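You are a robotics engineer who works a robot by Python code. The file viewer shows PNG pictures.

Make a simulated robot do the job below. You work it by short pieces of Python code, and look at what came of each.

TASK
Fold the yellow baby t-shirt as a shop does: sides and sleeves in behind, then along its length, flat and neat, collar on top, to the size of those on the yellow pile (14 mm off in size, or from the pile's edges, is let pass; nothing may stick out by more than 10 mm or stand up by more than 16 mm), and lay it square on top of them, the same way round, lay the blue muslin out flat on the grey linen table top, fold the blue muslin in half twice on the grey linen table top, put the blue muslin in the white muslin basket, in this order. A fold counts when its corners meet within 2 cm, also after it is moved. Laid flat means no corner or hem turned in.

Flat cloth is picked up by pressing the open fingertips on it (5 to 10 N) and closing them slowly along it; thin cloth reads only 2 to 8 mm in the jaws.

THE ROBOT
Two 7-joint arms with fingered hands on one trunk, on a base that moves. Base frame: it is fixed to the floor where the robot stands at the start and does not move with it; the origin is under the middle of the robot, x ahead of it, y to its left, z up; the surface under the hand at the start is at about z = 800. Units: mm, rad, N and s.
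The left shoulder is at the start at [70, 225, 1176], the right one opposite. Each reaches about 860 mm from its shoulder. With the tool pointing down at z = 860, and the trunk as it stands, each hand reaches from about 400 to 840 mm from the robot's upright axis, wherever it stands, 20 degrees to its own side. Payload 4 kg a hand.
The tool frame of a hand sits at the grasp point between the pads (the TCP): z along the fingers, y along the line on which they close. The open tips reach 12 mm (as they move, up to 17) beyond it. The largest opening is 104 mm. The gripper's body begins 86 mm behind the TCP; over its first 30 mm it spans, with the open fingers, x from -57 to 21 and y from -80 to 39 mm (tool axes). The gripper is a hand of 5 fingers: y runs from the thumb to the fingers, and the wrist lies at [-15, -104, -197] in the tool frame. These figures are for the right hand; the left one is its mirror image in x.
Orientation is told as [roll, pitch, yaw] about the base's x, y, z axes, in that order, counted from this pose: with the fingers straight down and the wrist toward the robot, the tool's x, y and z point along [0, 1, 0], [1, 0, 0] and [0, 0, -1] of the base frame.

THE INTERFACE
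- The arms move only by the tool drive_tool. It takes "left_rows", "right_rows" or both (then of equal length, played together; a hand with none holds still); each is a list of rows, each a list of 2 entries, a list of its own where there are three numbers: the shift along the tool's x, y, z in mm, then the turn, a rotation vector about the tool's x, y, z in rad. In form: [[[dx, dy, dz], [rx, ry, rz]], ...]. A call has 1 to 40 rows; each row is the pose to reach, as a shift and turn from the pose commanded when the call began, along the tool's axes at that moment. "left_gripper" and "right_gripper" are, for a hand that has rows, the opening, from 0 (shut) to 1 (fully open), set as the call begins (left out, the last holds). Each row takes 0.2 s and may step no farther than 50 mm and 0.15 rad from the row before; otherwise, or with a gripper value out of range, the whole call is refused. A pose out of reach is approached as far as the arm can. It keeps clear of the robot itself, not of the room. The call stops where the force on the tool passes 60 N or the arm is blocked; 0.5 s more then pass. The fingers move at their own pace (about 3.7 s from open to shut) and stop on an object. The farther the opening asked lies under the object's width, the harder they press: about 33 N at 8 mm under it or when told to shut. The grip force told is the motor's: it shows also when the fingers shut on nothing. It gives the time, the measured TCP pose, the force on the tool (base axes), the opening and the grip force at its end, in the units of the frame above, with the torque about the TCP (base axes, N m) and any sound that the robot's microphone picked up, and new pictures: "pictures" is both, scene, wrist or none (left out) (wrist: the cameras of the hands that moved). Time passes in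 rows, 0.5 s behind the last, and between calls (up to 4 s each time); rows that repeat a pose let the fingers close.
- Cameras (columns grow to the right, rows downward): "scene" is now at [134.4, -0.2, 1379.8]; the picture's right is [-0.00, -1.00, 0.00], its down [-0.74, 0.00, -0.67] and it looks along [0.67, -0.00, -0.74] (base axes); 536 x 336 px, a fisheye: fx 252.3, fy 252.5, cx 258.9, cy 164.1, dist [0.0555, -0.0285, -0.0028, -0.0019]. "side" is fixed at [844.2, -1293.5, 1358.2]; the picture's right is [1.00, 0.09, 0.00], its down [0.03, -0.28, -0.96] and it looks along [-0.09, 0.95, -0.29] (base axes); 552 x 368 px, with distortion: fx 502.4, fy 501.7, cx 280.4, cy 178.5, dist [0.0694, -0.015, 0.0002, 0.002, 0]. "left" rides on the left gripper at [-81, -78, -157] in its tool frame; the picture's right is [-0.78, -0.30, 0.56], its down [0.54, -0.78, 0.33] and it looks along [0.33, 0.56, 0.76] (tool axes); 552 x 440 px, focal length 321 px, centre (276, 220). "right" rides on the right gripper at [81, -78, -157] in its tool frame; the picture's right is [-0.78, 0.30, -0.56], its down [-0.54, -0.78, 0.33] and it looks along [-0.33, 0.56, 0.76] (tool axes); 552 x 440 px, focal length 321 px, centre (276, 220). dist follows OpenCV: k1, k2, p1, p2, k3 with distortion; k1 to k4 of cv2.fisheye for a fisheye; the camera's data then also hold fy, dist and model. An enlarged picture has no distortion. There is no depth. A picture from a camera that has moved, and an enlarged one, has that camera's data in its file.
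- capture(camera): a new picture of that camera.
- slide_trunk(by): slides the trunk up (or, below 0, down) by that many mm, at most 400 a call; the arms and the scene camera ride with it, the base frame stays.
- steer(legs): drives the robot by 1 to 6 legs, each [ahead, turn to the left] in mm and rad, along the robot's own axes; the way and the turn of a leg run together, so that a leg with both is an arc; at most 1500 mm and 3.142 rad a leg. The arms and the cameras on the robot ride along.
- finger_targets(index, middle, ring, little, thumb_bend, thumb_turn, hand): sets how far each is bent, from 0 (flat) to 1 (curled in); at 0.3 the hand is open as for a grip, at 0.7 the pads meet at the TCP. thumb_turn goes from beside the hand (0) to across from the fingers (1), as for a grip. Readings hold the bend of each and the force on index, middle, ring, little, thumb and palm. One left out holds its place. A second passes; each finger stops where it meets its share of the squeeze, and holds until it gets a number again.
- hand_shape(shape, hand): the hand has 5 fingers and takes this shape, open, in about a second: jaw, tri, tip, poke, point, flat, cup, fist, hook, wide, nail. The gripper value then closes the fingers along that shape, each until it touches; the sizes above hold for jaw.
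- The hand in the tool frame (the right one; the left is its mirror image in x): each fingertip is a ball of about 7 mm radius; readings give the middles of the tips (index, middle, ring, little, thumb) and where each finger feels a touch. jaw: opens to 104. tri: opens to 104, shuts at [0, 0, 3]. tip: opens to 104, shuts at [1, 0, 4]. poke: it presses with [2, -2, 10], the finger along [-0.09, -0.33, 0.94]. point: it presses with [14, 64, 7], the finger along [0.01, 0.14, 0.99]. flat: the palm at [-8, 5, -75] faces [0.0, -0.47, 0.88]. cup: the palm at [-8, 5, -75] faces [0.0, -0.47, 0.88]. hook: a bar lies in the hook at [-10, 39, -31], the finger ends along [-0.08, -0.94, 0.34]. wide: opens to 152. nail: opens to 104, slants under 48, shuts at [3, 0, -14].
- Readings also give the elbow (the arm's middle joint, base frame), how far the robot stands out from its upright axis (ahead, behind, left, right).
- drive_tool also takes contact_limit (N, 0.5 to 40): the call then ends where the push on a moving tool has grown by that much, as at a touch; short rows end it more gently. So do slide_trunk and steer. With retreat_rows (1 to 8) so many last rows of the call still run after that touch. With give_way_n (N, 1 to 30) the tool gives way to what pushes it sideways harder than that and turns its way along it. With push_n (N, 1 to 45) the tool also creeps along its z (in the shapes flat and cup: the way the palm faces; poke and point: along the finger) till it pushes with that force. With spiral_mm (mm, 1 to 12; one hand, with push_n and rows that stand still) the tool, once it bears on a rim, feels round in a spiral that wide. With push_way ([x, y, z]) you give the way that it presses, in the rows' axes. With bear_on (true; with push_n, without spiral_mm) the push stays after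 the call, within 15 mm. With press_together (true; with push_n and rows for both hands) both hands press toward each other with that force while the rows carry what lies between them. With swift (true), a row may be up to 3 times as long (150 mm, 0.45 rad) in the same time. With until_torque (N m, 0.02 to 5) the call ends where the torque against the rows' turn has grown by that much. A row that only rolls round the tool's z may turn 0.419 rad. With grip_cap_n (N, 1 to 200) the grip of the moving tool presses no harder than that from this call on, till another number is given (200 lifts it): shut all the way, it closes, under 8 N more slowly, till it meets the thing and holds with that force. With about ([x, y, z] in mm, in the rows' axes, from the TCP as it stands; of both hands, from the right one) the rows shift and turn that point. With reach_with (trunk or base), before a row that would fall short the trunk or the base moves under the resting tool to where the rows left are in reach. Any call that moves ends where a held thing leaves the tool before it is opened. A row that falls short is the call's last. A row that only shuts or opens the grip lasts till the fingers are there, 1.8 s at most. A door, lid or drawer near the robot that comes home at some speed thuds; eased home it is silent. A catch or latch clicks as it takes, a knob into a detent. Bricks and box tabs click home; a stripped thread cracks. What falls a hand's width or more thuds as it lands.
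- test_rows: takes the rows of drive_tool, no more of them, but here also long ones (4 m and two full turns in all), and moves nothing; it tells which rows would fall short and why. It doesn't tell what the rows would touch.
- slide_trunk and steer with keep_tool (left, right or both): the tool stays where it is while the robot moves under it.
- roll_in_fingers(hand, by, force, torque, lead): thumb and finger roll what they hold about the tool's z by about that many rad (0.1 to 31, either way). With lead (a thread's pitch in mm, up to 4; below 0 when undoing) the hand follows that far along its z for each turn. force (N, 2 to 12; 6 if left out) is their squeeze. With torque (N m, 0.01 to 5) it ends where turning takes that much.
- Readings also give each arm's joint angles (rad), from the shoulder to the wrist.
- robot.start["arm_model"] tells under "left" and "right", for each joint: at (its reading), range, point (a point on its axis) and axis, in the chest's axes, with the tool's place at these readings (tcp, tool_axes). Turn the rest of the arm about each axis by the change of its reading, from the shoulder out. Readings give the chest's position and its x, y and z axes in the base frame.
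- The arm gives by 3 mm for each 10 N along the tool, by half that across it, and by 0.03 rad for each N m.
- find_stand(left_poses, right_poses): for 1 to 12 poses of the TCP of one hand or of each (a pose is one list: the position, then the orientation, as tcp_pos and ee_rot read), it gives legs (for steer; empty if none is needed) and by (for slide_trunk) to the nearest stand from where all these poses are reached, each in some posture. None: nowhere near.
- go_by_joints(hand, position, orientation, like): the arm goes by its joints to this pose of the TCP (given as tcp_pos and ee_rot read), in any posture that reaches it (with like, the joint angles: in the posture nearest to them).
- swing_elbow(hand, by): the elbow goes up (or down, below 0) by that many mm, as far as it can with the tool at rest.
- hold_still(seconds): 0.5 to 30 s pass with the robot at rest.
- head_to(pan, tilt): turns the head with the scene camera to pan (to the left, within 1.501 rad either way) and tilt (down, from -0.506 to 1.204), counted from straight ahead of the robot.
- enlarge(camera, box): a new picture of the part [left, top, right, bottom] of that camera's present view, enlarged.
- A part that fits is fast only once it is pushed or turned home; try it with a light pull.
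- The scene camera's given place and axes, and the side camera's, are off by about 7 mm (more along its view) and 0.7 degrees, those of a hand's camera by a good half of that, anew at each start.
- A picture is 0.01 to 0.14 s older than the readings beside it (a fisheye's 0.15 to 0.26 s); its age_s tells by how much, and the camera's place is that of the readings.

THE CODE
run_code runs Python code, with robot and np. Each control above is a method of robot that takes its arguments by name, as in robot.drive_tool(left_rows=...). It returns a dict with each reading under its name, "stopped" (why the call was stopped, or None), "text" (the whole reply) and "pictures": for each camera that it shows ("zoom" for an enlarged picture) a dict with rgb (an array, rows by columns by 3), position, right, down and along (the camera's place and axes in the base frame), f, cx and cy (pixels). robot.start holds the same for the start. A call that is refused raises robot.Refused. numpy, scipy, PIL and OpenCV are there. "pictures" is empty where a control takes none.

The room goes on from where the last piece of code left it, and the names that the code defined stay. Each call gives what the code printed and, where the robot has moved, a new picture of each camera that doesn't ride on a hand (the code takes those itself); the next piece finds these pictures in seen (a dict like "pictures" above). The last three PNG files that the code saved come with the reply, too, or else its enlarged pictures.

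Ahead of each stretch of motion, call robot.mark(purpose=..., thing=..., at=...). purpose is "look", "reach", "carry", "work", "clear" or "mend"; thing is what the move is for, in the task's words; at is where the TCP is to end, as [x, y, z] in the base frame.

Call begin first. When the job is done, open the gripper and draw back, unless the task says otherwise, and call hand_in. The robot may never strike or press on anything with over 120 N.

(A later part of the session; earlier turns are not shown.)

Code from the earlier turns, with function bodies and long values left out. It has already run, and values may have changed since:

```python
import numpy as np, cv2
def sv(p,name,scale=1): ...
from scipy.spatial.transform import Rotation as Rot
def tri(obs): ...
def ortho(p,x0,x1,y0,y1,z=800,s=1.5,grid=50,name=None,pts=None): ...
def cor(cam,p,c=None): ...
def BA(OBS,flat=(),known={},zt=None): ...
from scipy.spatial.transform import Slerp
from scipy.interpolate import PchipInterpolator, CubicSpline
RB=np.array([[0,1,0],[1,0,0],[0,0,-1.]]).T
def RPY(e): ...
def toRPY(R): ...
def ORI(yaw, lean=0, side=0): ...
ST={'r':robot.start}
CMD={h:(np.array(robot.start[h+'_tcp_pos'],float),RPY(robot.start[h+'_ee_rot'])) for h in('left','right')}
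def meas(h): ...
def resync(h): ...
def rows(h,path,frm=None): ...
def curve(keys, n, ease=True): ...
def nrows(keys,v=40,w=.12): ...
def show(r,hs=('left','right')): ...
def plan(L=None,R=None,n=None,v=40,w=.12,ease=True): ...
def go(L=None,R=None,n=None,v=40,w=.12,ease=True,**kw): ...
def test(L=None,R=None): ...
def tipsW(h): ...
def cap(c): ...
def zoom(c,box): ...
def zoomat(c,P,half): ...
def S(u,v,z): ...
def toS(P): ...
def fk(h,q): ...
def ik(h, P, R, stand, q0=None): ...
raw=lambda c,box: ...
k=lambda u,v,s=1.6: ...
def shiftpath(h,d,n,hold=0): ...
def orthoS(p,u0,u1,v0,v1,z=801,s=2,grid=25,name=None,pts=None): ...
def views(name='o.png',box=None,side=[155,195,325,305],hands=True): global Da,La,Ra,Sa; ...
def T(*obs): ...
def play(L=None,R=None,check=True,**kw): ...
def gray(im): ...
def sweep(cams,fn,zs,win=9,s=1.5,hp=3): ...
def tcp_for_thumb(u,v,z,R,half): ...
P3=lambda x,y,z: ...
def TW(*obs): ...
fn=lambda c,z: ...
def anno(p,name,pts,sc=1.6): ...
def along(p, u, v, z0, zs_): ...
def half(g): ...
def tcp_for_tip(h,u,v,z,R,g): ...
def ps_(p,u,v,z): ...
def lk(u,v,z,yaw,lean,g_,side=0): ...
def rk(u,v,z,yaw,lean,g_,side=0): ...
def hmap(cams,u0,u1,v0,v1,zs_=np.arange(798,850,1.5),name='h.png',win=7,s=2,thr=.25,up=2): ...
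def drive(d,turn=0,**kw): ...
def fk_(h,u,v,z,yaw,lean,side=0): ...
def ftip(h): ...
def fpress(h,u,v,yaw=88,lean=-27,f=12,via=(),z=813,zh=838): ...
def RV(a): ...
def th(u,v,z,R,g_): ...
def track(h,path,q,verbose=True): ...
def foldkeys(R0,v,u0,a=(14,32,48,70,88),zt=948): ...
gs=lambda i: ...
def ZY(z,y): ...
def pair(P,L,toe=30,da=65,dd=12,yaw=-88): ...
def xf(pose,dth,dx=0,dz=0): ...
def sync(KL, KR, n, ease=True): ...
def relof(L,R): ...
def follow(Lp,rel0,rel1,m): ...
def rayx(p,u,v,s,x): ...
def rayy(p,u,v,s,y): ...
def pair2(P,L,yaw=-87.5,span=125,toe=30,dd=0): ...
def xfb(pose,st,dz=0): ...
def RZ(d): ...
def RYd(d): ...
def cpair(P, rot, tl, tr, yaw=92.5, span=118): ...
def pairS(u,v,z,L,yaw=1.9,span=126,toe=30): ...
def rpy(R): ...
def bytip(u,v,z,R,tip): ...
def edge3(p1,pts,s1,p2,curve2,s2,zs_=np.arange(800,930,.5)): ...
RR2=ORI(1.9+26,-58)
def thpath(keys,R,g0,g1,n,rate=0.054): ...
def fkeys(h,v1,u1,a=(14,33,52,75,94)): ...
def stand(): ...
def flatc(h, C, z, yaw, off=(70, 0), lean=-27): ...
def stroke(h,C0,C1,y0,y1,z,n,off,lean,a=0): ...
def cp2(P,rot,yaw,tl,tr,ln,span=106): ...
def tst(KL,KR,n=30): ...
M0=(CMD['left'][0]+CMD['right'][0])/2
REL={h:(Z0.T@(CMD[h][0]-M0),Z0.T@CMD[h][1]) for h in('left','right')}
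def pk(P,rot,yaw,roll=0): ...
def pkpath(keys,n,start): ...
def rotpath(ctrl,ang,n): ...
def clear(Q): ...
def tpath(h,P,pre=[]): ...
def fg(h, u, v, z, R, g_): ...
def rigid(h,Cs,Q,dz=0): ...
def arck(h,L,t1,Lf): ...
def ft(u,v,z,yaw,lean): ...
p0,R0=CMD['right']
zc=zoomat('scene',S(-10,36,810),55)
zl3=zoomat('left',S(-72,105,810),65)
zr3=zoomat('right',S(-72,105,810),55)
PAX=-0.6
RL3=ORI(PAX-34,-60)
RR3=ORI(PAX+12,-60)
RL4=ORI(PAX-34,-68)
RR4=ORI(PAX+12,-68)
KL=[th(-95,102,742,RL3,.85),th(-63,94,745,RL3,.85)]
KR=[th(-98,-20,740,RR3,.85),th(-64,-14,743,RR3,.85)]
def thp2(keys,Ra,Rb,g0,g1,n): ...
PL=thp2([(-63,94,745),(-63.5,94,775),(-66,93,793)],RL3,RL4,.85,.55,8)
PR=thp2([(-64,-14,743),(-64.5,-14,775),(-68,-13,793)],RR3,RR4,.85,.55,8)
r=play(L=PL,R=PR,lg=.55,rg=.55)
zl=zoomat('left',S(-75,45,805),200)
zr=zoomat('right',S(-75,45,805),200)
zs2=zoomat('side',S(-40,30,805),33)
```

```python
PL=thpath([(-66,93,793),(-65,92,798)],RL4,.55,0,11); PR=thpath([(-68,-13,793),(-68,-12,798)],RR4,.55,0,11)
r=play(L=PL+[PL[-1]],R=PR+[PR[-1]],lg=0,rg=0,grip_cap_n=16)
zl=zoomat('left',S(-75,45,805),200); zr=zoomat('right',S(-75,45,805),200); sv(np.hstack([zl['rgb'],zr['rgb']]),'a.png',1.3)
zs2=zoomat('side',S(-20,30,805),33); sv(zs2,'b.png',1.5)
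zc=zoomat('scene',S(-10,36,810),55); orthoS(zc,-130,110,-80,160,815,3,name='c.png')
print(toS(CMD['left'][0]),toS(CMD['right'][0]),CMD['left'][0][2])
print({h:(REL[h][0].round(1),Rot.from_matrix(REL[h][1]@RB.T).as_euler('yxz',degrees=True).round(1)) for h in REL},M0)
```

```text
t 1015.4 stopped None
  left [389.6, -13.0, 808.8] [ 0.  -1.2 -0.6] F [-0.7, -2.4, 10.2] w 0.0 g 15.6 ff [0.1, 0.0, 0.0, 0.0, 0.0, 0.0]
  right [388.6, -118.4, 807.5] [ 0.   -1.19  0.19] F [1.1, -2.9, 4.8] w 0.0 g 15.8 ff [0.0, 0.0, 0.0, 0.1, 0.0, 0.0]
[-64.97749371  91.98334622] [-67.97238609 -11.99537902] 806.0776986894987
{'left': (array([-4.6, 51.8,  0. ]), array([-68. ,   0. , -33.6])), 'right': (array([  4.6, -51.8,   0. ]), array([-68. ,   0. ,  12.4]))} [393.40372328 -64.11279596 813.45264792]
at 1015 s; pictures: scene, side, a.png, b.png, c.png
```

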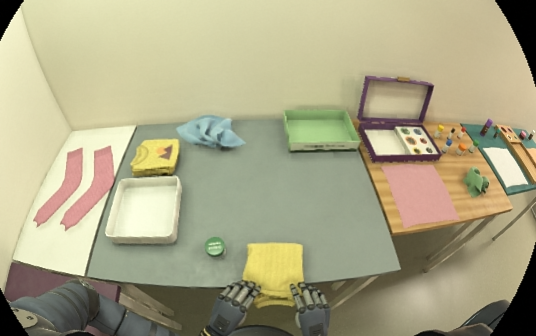

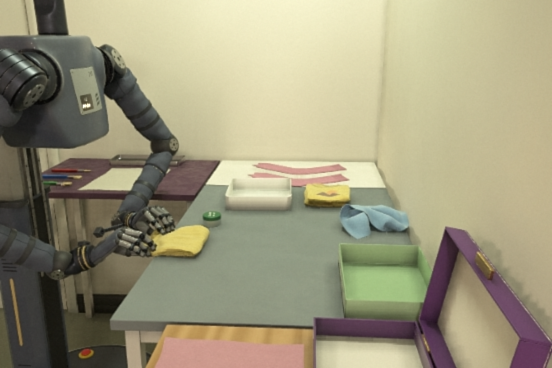

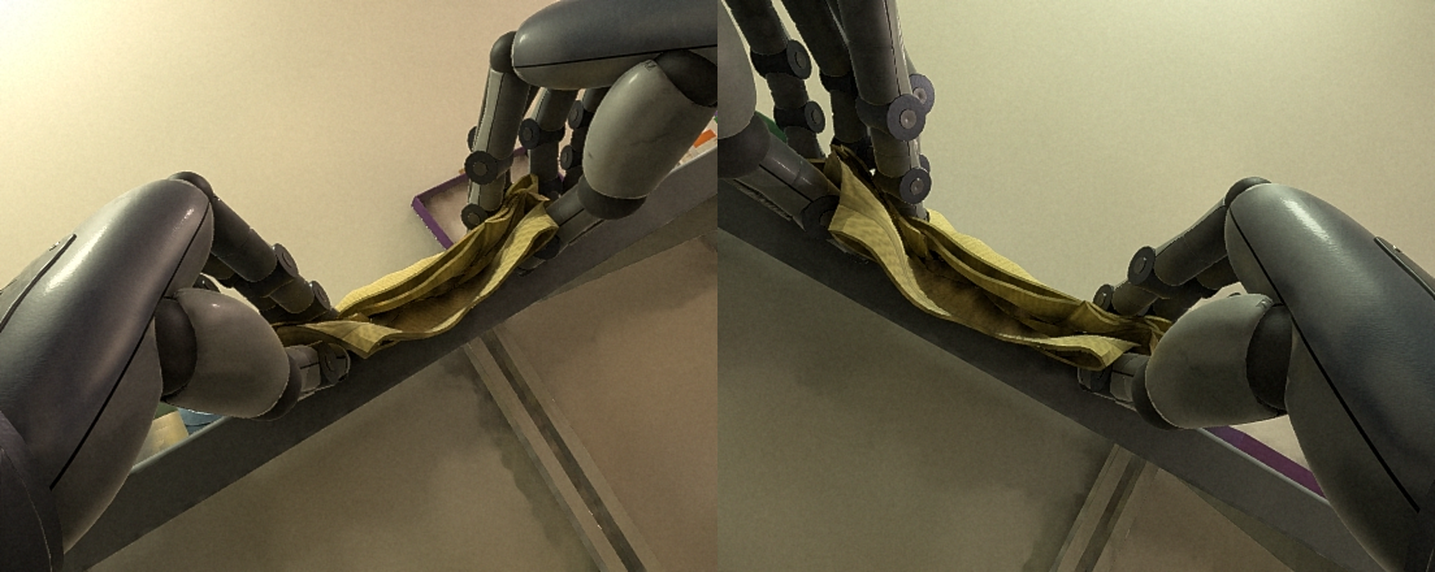

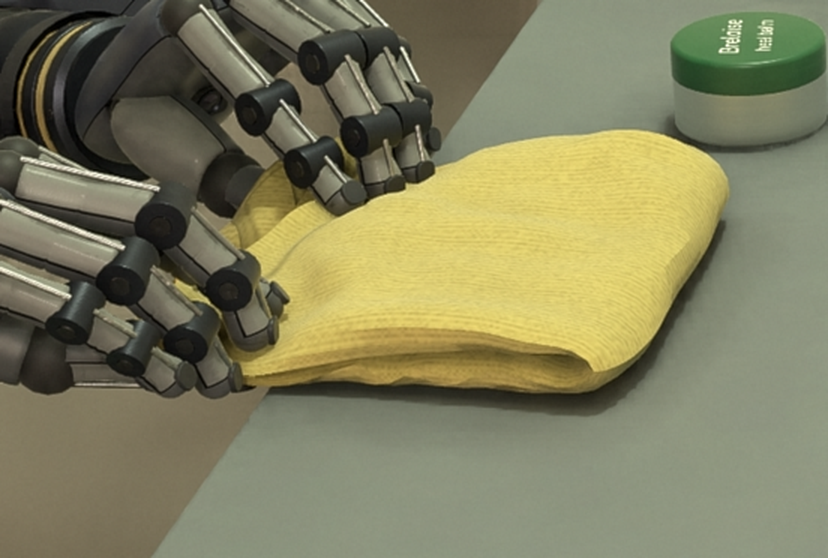

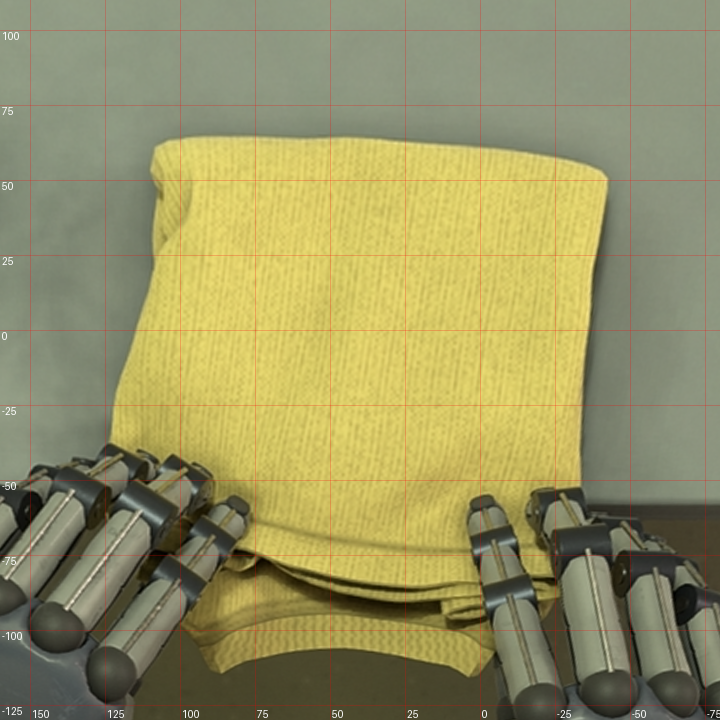

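```python
M0=(CMD['left'][0]+CMD['right'][0])/2; Z0=RZ(PAX)
REL={h:(Z0.T@(CMD[h][0]-M0),Z0.T@CMD[h][1]) for h in CMD}
pp,endk=pkpath([(S(-52,40,858),18,PAX),(S(-12,34,906),42,PAX),(S(54,10,953),60,6),((560,-190,1005),68,30),((548,-255,1020),68,46)],30,[*M0,0,PAX,0])
t=robot.test_rows(left_rows=rows('left',pp['L']),right_rows=rows('right',pp['R'])); print(t['text'][:400])
robot.mark(purpose='carry',thing='yellow baby t-shirt',at=[548,-255,1020])
r=play(**pp)
zs2=zoomat('side',np.array([548,-255,960]),70); sv(zs2,'b.png',1.3)
zc=zoomat('scene',np.array([548,-255,960]),70); sv(zc,'c.png',1.3)
```

```text
every row is in reach
left fingertips at the last pose, as now bent (base frame): [[521.0, -219.0, 1018.0], [516.0, -208.0, 1010.0], [502.0, -195.0, 1005.0], [490.0, -182.0, 1009.0], [504.0, -225.0, 1016.0]]
right fingertips at the last pose, as now bent (base frame): [[584.0, -277.0, 1013.0], [600.0, -290.0, 1010.0], [607.0, -309.0, 1011.0], [621.0, -317.0, 1020.0], [578.0, -296.0, 1013.0]]
t 1022.5 stopped None
  left [511.2, -218.0, 1020.1] [-0.54 -0.06  0.59] F [-1.0, 0.3, 1.5] w 0.0 g 15.9 ff [0.0, 0.0, 0.0, 0.0, 0.0, 0.0]
  right [586.8, -291.3, 1016.7] [0.2  0.   0.88] F [-0.2, -1.3, -1.2] w 0.0 g 16.0 ff [0.1, 0.0, 0.0, 0.0, 0.0, 0.1]
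at 1025 s; pictures: scene, side, b.png, c.png
```

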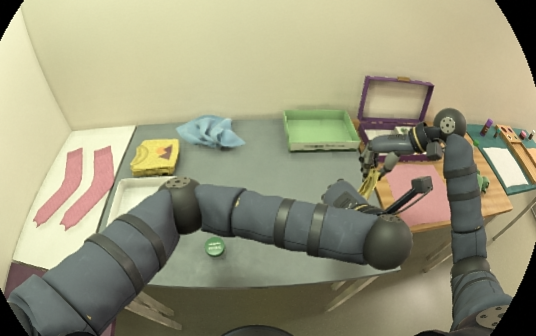

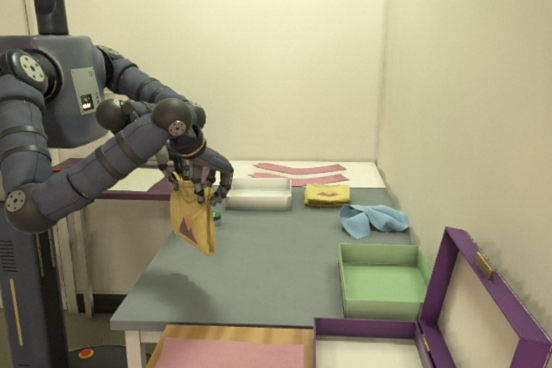

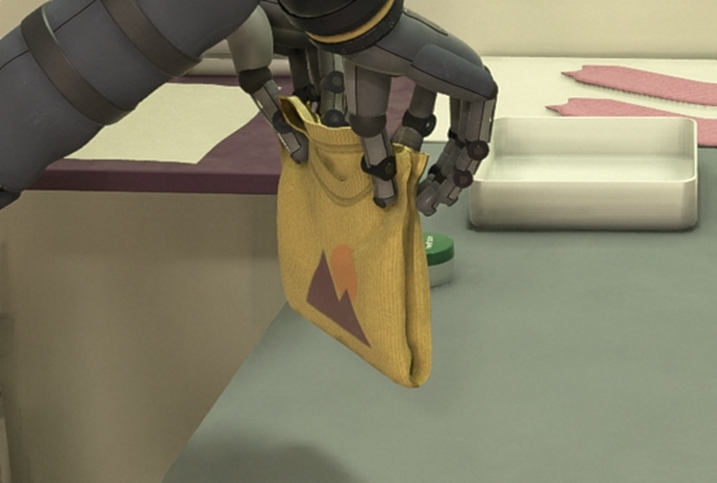

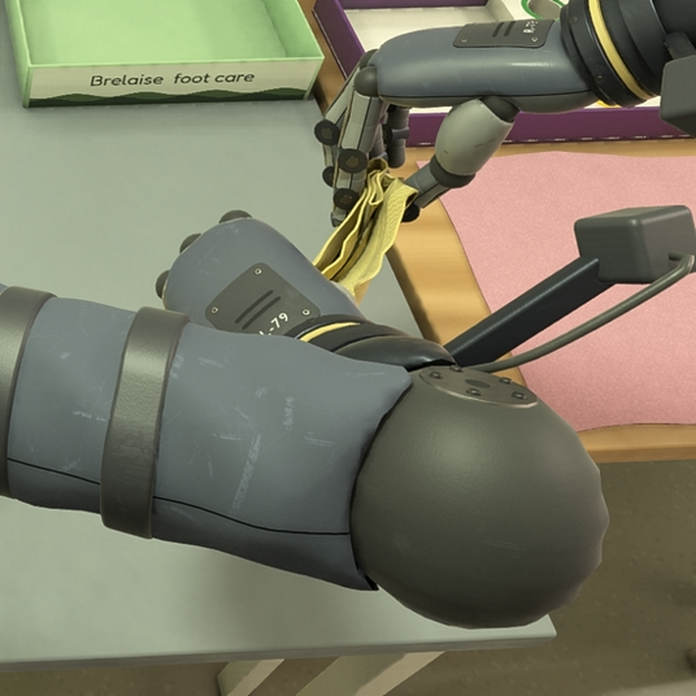

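```python
robot.mark(purpose='carry',thing='yellow baby t-shirt',at=[835,248,1020])
r=drive(280,0.805)
show(r)
pl_,Rl_=CMD['left']; pr_,Rr_=CMD['right']; Mn=(pl_+pr_)/2
Zl=Rl_@REL['left'][1].T; Zr=Rr_@REL['right'][1].T
print(Mn,Rot.from_matrix(Zl).as_euler('yxz',degrees=True),Rot.from_matrix(Zr).as_euler('yxz',degrees=True),np.linalg.norm(pl_-pr_))
zs2=zoomat('side',np.array([850,300,920]),55); sv(zs2,'b.png',1.5)
zc=zoomat('scene',np.array([850,330,860]),70); sv(zc,'c.png',1.3)
```

```text
base [351.7, 93.0, 0.806] None
t 1028.6 stopped None
  left [783.7, 250.4, 1020.2] [-0.55 -0.06  1.4 ] F [-0.3, -1.1, 1.4] w 0.0 g 16.7 ff [0.1, 0.0, 0.0, 0.0, 0.0, 0.0]
  right [888.5, 254.1, 1016.6] [0.2  0.   1.68] F [0.7, 0.0, 0.5] w 0.0 g 16.0 ff [0.0, 0.1, 0.0, 0.1, 0.0, 0.1]
[ 836.1   252.25 1018.4 ] [6.80095947e+01 6.86471866e-02 9.24459599e+01] [68.57014778  0.2432471  92.01854447] 104.92706991048588
at 1029 s; pictures: scene, side, b.png, c.png
```

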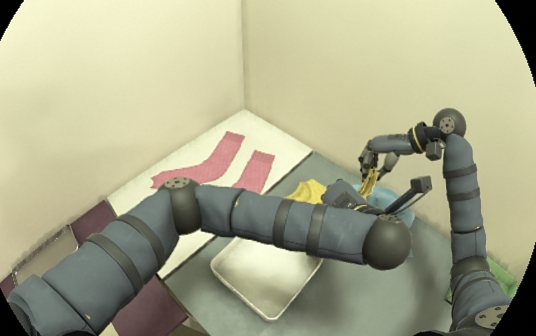

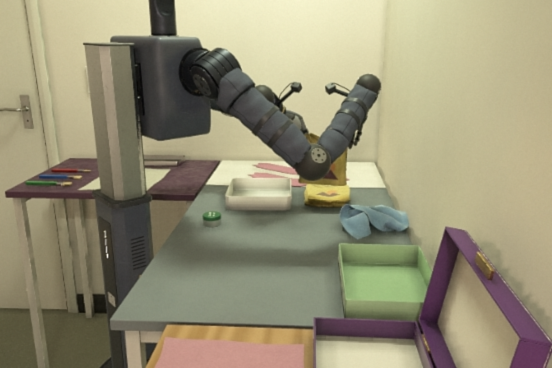

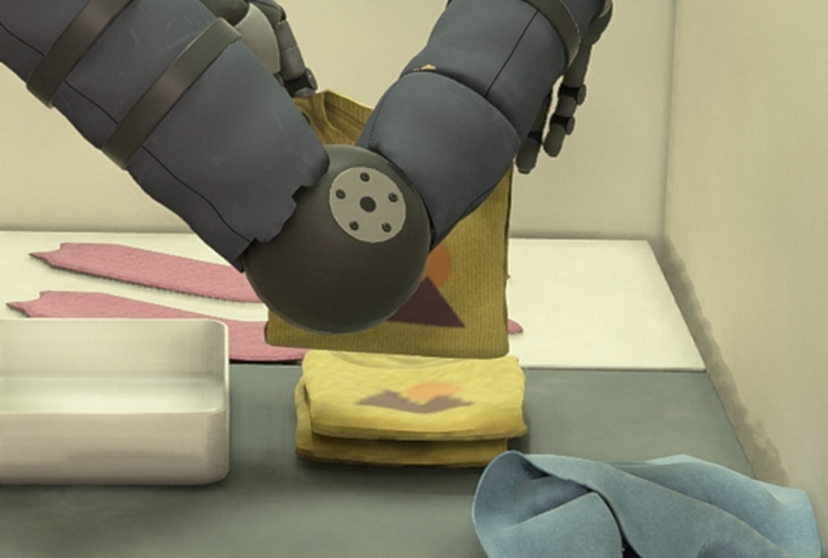

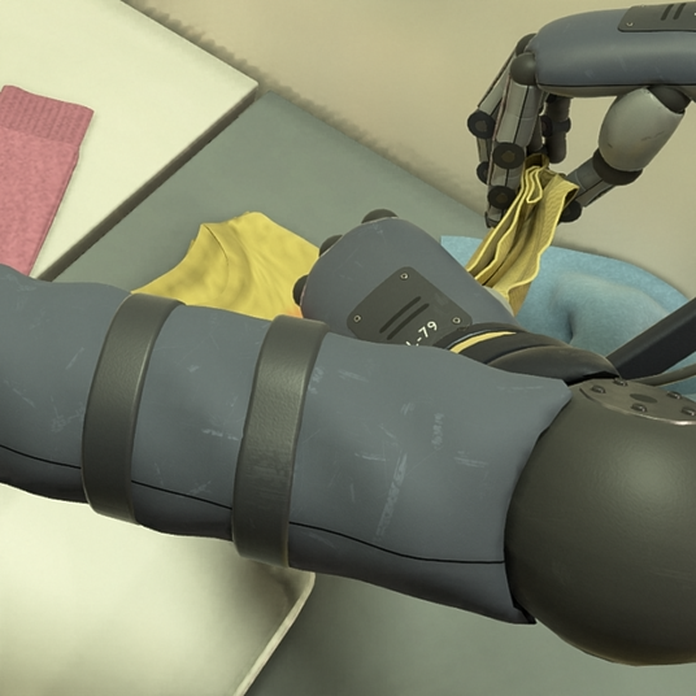

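```python
stk=[*Mn,68.3,92.2,0]
pp,endk=pkpath([((852,262,992),74,93.5)],6,stk)
robot.mark(purpose='carry',thing='yellow baby t-shirt',at=[848,390,877])
r=play(**pp)
zs2=zoomat('side',np.array([850,280,850]),32); sv(zs2,'b.png',1.5)
pl=cap('left'); pr=cap('right'); sv(np.hstack([pl['rgb'],pr['rgb']]),'a.png',1.4)
```

```text
t 1030.9 stopped None
  left [800.2, 259.2, 992.4] [-0.57  0.04  1.42] F [-1.5, -0.4, 1.9] w 0.0 g 16.6 ff [0.1, 0.1, 0.1, 0.1, 0.0, 0.0]
  right [903.7, 265.9, 991.3] [0.2  0.09 1.71] F [1.4, -0.1, 0.7] w 0.0 g 15.8 ff [0.0, 0.1, 0.0, 0.1, 0.1, 0.0]
at 1031 s; pictures: scene, side, b.png, a.png
```

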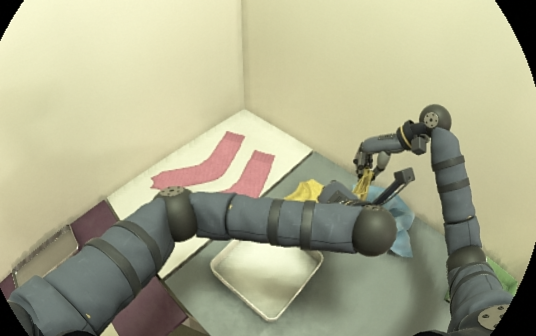

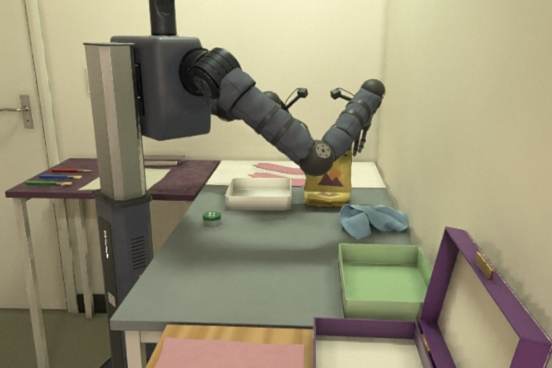

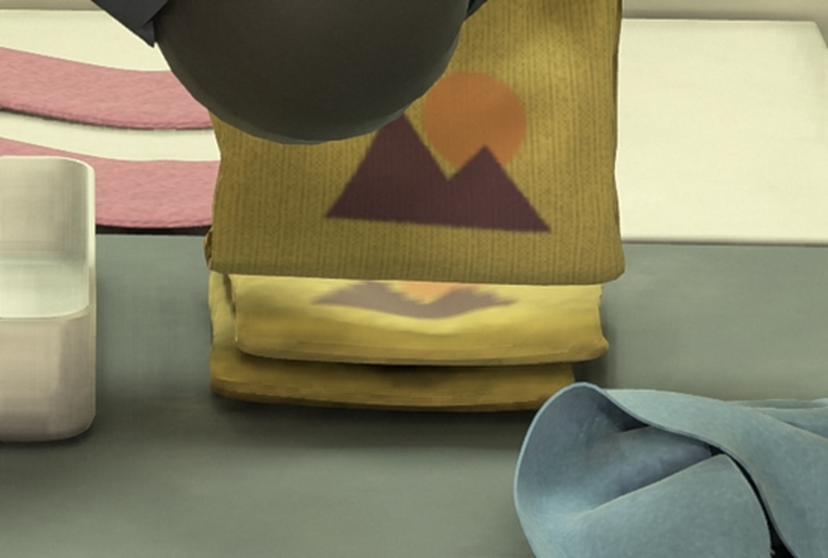

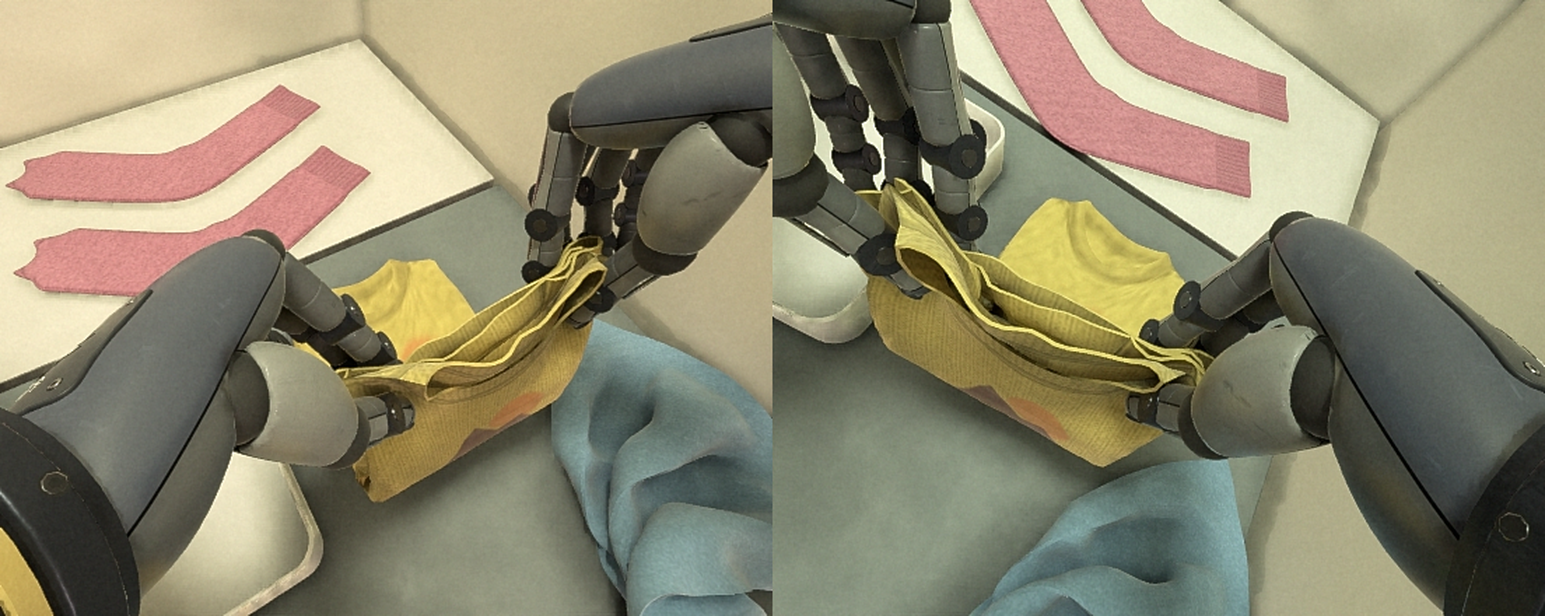

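```python
pp,endk=pkpath([((853,284,964),84,94),((852,325,940),96,94),((851,358,917),103,93.5)],16,endk)
t=robot.test_rows(left_rows=rows('left',pp['L']),right_rows=rows('right',pp['R'])); print(t['text'][:200])
r=play(**pp)
zs2=zoomat('side',np.array([850,280,850]),32); sv(zs2,'b.png',1.5)
pl=cap('left'); pr=cap('right'); sv(np.hstack([pl['rgb'],pr['rgb']]),'a.png',1.4)
zc=zoomat('scene',np.array([850,330,850]),50); sv(zc,'c.png',1.3)
```

```text
every row is in reach
left fingertips at the last pose, as now bent (base frame): [[805.0, 359.0, 913.0], [794.0, 356.0, 905.0], [776.0, 352.0, 903.0], [758.0, 356.0, 902.0], [799.0, 345.0, 920.0]]
ri
t 1034.9 stopped None
  left [798.9, 355.2, 917.9] [-0.68  0.53  1.39] F [-0.4, -1.8, 1.7] w 0.0 g 16.5 ff [0.0, 0.1, 0.0, 0.0, 0.0, 0.0]
  right [902.5, 361.4, 916.2] [0.24 0.6  1.73] F [0.3, -0.3, 1.2] w 0.0 g 16.1 ff [0.0, 0.0, 0.1, 0.0, 0.0, 0.0]
at 1035 s; pictures: scene, side, b.png, a.png, c.png
```

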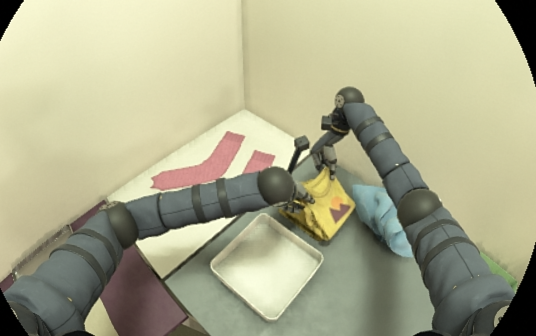

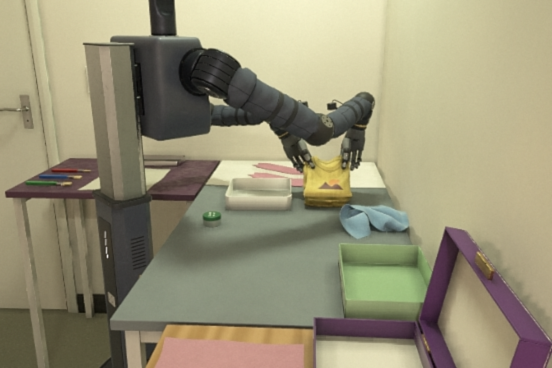

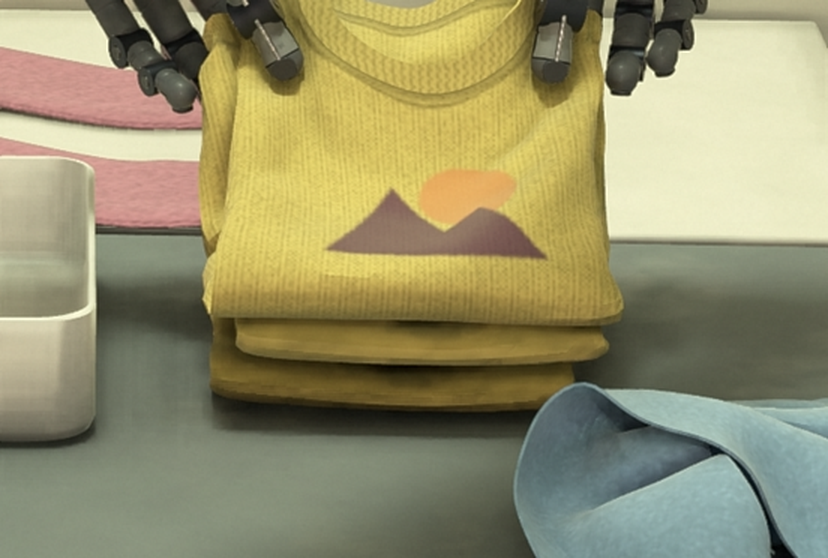

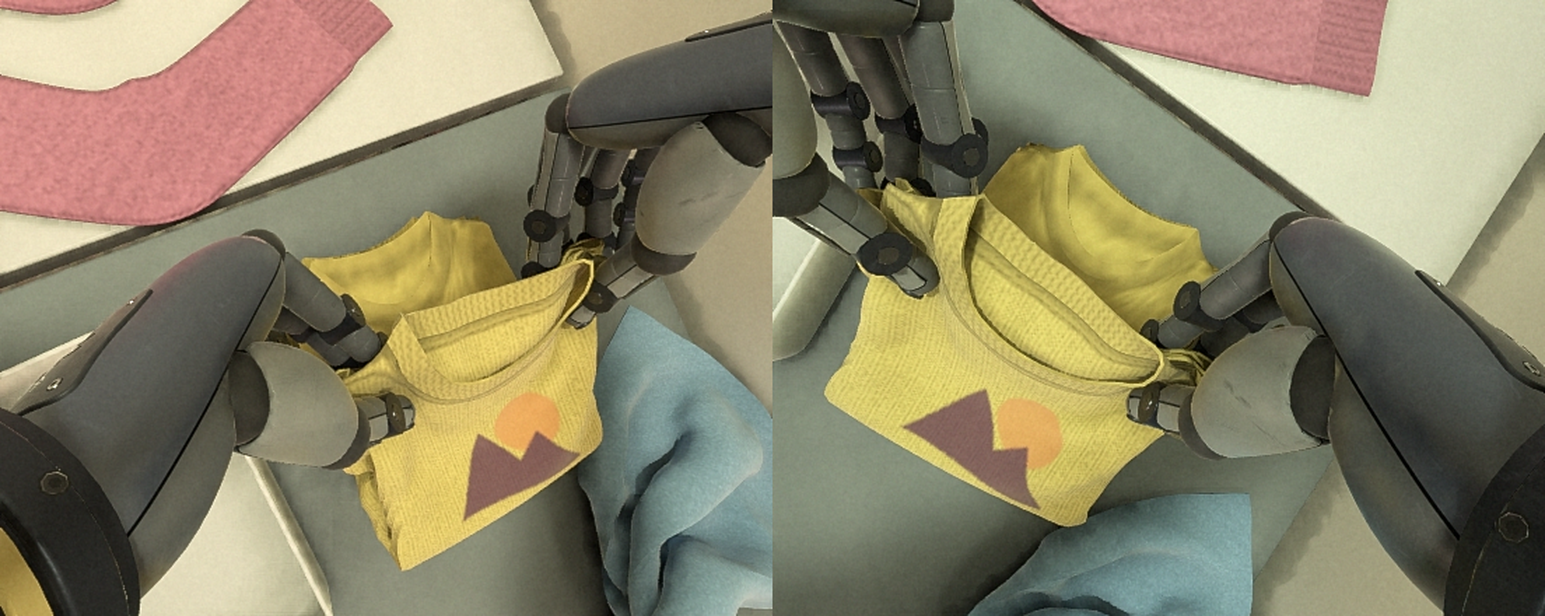

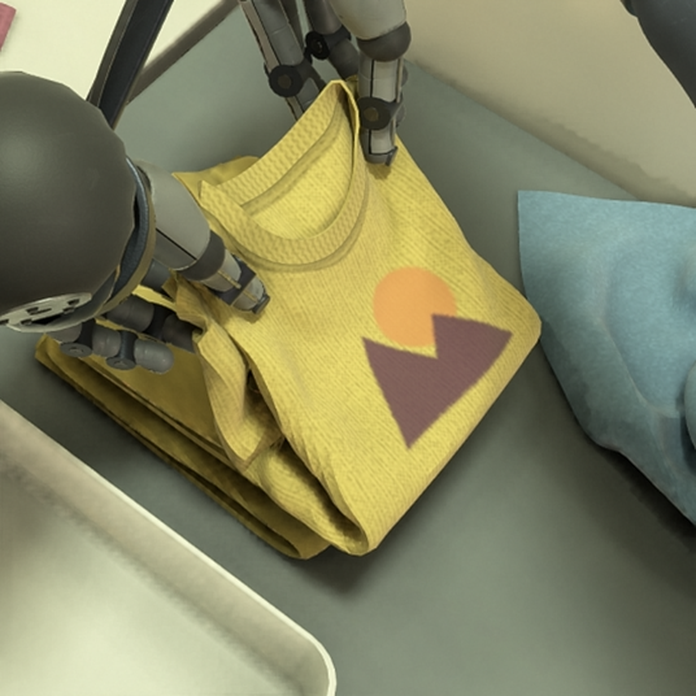

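```python
print('near',TW((zc,368,551,1.3),(zs2,208,308,1.5),(pl,405,568,1.4),(pr,53,388,1.4)))
print('near w/o side',TW((zc,368,551,1.3),(pl,405,568,1.4),(pr,53,388,1.4)))
print('far',TW((zc,540,325,1.3),(zs2,620,312,1.5),(pl,602,437,1.4),(pr,312,522,1.4)))
print('far w/o side',TW((zc,540,325,1.3),(pl,602,437,1.4),(pr,312,522,1.4)))
print('pile low near corner',TW((zc,303,557,1.3),(zs2,213,392,1.5)))
print('pile collar tip far',TW((pl,428,212,1.4),(pr,1200-773,228,1.4)))
print('pile collar tip near',TW((pl,310,258,1.4),(pr,1081-773,146,1.4)))
print('pk collar tip far',TW((pl,592,260,1.4),(pr,1160-773,348,1.4),(zc,336,81,1.3)))
print('pk collar tip near',TW((pl,402,313,1.4),(pr,978-773,196,1.4),(zc,203,180,1.3)))
```

```text
near (array([775.1, 250.3, 848.7]), array([2. , 2.7, 4.1, 4.3]))
near w/o side (array([774.8, 252. , 854.1]), array([1.5, 3.8, 2.7]))
far (array([927.8, 259.1, 846.8]), array([2. , 0.6, 2.4, 1.8]))
far w/o side (array([928.4, 258.9, 846.3]), array([2.2, 2.4, 1.5]))
pile low near corner (array([776.8, 275.3, 804.3]), array([0.5, 0.5]))
pile collar tip far (array([886.8, 440.5, 831.7]), array([1., 1.]))
pile collar tip near (array([801.2, 439.4, 826.8]), array([0.1, 0.1]))
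pk collar tip far (array([886.1, 373.3, 958.6]), array([2.6, 2.4, 1.8]))
pk collar tip near (array([809.2, 382.3, 948.4]), array([1.2, 0.6, 0.8]))
at 1035 s; pictures: none, as the robot has not moved
```

```python
pp,endk=pkpath([((850,382,893),109,93),((850,393,877),112,93)],8,endk)
r=play(**pp)
zs2=zoomat('side',np.array([850,280,850]),32); sv(zs2,'b.png',1.5)
pl=cap('left'); pr=cap('right'); sv(np.hstack([pl['rgb'],pr['rgb']]),'a.png',1.4)
zc=zoomat('scene',np.array([850,330,850]),50); sv(zc,'c.png',1.3)
print(tipsW('left').round(0),tipsW('right').round(0))
```

```text
t 1036.9 stopped None
  left [798.0, 391.5, 877.9] [-0.74  0.69  1.34] F [-2.2, -2.0, 0.6] w 0.0 g 15.9 ff [0.0, 0.0, 0.0, 0.1, 0.0, 0.0]
  right [901.2, 395.8, 875.9] [0.27 0.75 1.73] F [0.9, 0.4, 1.6] w 0.0 g 15.6 ff [0.1, 0.0, 0.1, 0.0, 0.0, 0.1]
[[804. 395. 872.]
 [793. 391. 863.]
 [775. 385. 864.]
 [758. 390. 861.]
 [797. 381. 881.]] [[889. 398. 870.]
 [911. 399. 866.]
 [929. 394. 871.]
 [944. 404. 875.]
 [901. 387. 880.]]
at 1037 s; pictures: scene, side, b.png, a.png, c.png
```

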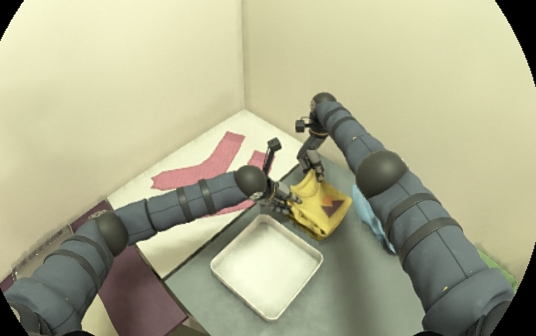

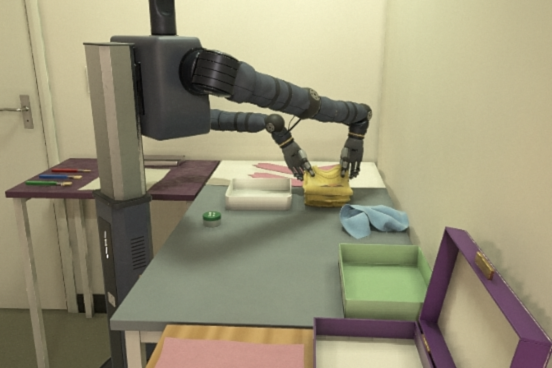

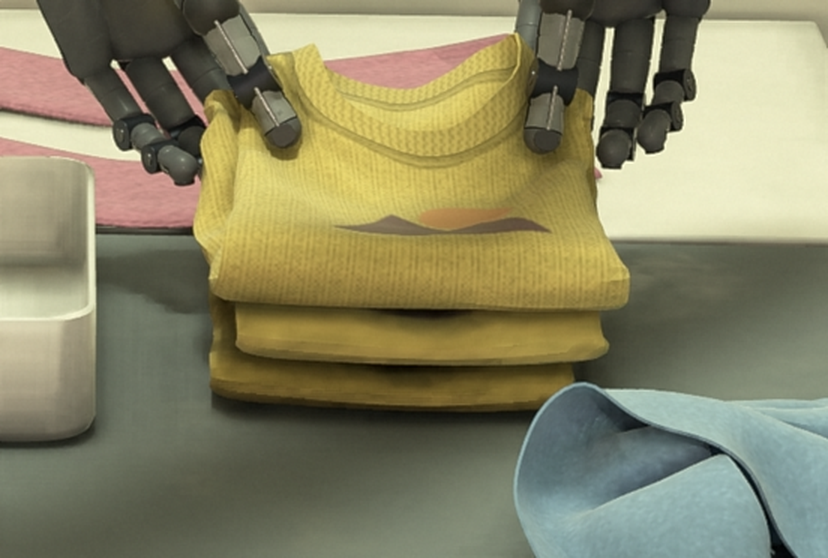

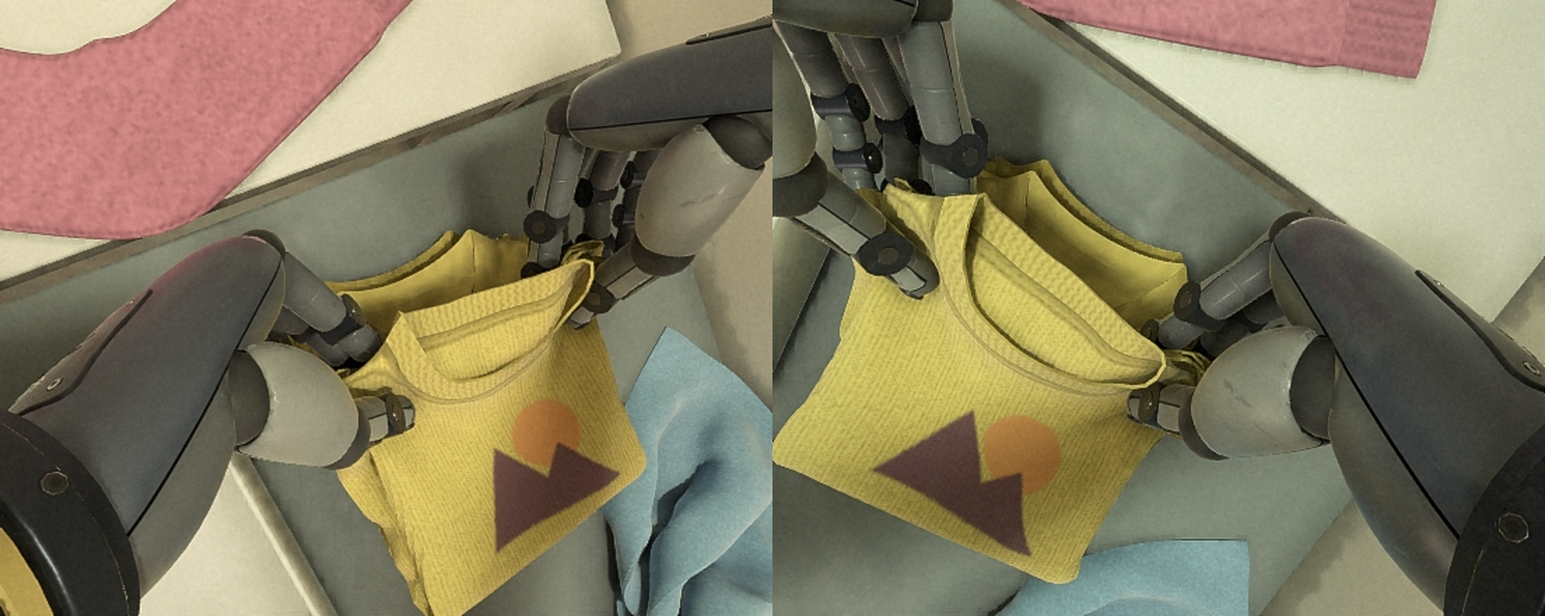

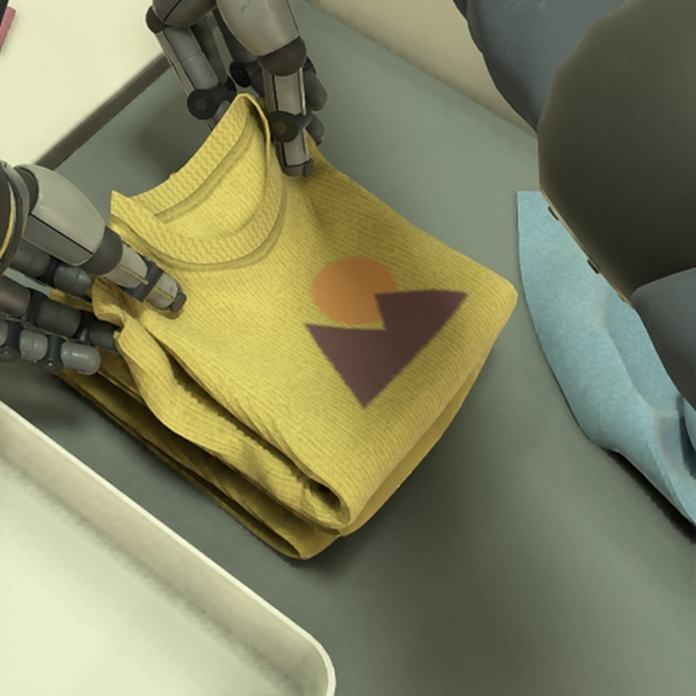

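```python
print('near',TW((zc,350,525,1.3),(zs2,213,288,1.5)))
print('far',TW((zc,517,292,1.3),(zs2,628,285,1.5),(pl,646,470,1.4),(pr,304,578,1.4)))
print('pk collar tip far',TW((pl,592,260,1.4),(pr,1160-773,348,1.4),(zc,247,95,1.3)))
print('pk collar tip near',TW((pl,402,313,1.4),(pr,978-773,196,1.4),(zc,112,191,1.3)))
print('pile tips',TW((pl,470,230,1.4),(pr,1186-773,264,1.4)),TW((pl,340,283,1.4),(pr,1034-773,171,1.4)))
ortho(zc,740,960,220,460,852,3,25,name='a.png'); ortho(zc,740,960,220,460,830,3,25,name='b.png')
```

```text
near (array([777.7, 263.6, 850.3]), array([1.7, 1.7]))
far (array([930.2, 273.8, 853.5]), array([2.6, 1. , 5.1, 3.4]))
pk collar tip far (array([886.5, 414.2, 914.8]), array([2.4, 3.2, 2. ]))
pk collar tip near (array([808.1, 423.5, 903.6]), array([1.4, 0.7, 1.7]))
pile tips (array([886.7, 440.8, 830.8]), array([0.6, 0.6])) (array([803. , 438.5, 839.9]), array([2.1, 2.1]))
at 1037 s; pictures: a.png, b.png
```

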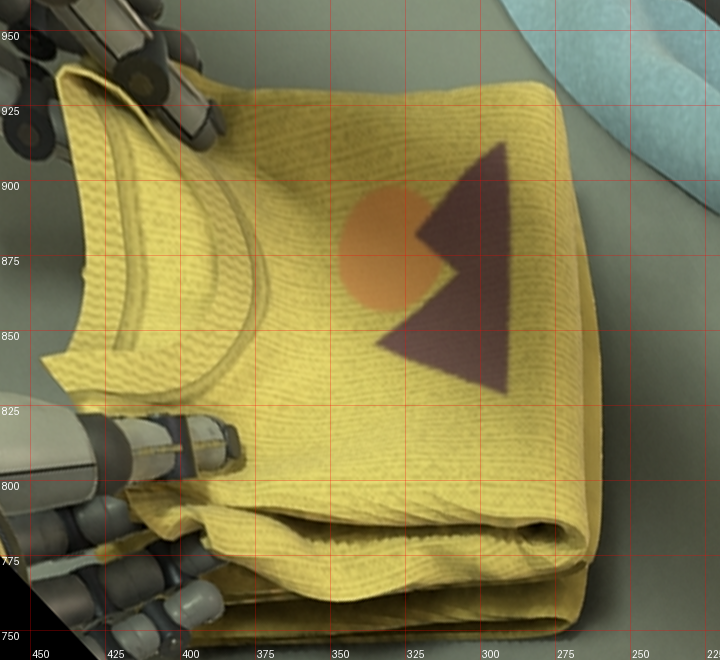

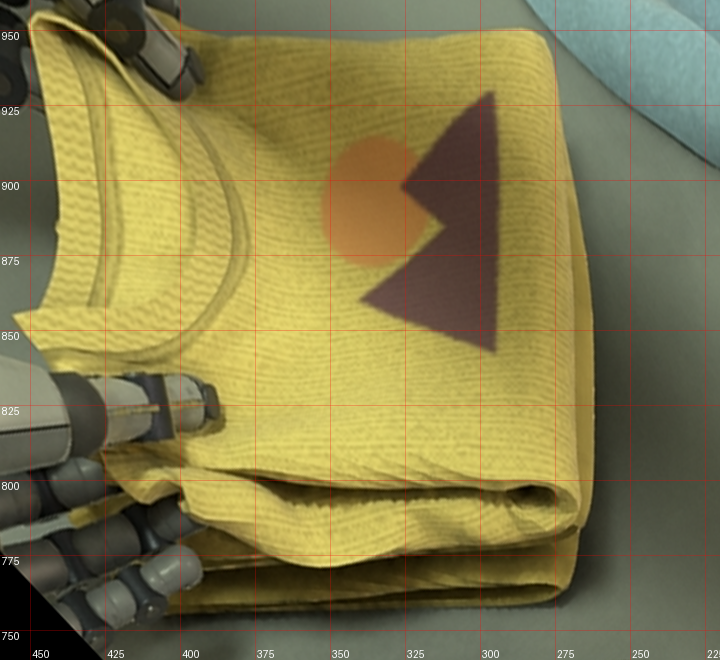

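```python
pp,endk2=pkpath([((850,393,880),109,93)],3,endk)
robot.mark(purpose='clear',thing='yellow baby t-shirt',at=[848,445,915])
pq,_=pkpath([((850,393,880),109,93),((849,415,882),102,93),((848,440,890),98,93),((848,445,915),95,93)],14,endk)
print(robot.test_rows(left_rows=rows('left',pq['L']),right_rows=rows('right',pq['R']))['text'][:300])
r=play(L=pp['L']+pp['L'][-1:]*2,R=pp['R']+pp['R'][-1:]*2,lg=.3,rg=.3)
zc0=zoomat('scene',np.array([850,330,850]),50); sv(zc0,'a.png',1.3)
pp,endk=pkpath([((849,415,882),102,93),((848,440,890),98,93),((848,445,915),95,93)],14,endk2)
r=play(**pp)
zs2=zoomat('side',np.array([850,280,850]),32); sv(zs2,'b.png',1.5)
pl=cap('left'); pr=cap('right')
zc=zoomat('scene',np.array([850,330,850]),50); sv(zc,'c.png',1.3)
```

```text
every row is in reach
left fingertips at the last pose, as now bent (base frame): [[802.0, 447.0, 912.0], [791.0, 445.0, 903.0], [772.0, 440.0, 901.0], [755.0, 446.0, 901.0], [796.0, 432.0, 917.0]]
right fingertips at the last pose, as now bent (base frame): [[888.0, 452.0, 909.0], [909.0, 454.0, 90
t 1038.3 stopped None
  left [798.3, 391.7, 880.6] [-0.72  0.64  1.36] F [-1.4, -1.3, -0.9] w 31.8 g 0.1 ff [0.0, 0.0, 0.1, 0.0, 0.0, 0.1]
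  right [901.1, 395.7, 879.1] [0.26 0.71 1.72] F [-0.1, 0.3, 1.1] w 31.5 g 0.1 ff [0.0, 0.1, 0.0, 0.1, 0.0, 0.1]
t 1041.4 stopped None
  left [796.3, 442.9, 915.7] [-0.65  0.4   1.39] F [-1.1, -1.4, 0.5] w 31.1 g 0.0 ff [0.0, 0.0, 0.1, 0.1, 0.1, 0.0]
  right [900.1, 447.8, 914.2] [0.24 0.46 1.71] F [1.2, 0.5, 0.0] w 31.8 g 0.1 ff [0.1, 0.0, 0.0, 0.1, 0.0, 0.0]
at 1041 s; pictures: scene, side, a.png, b.png, c.png
```

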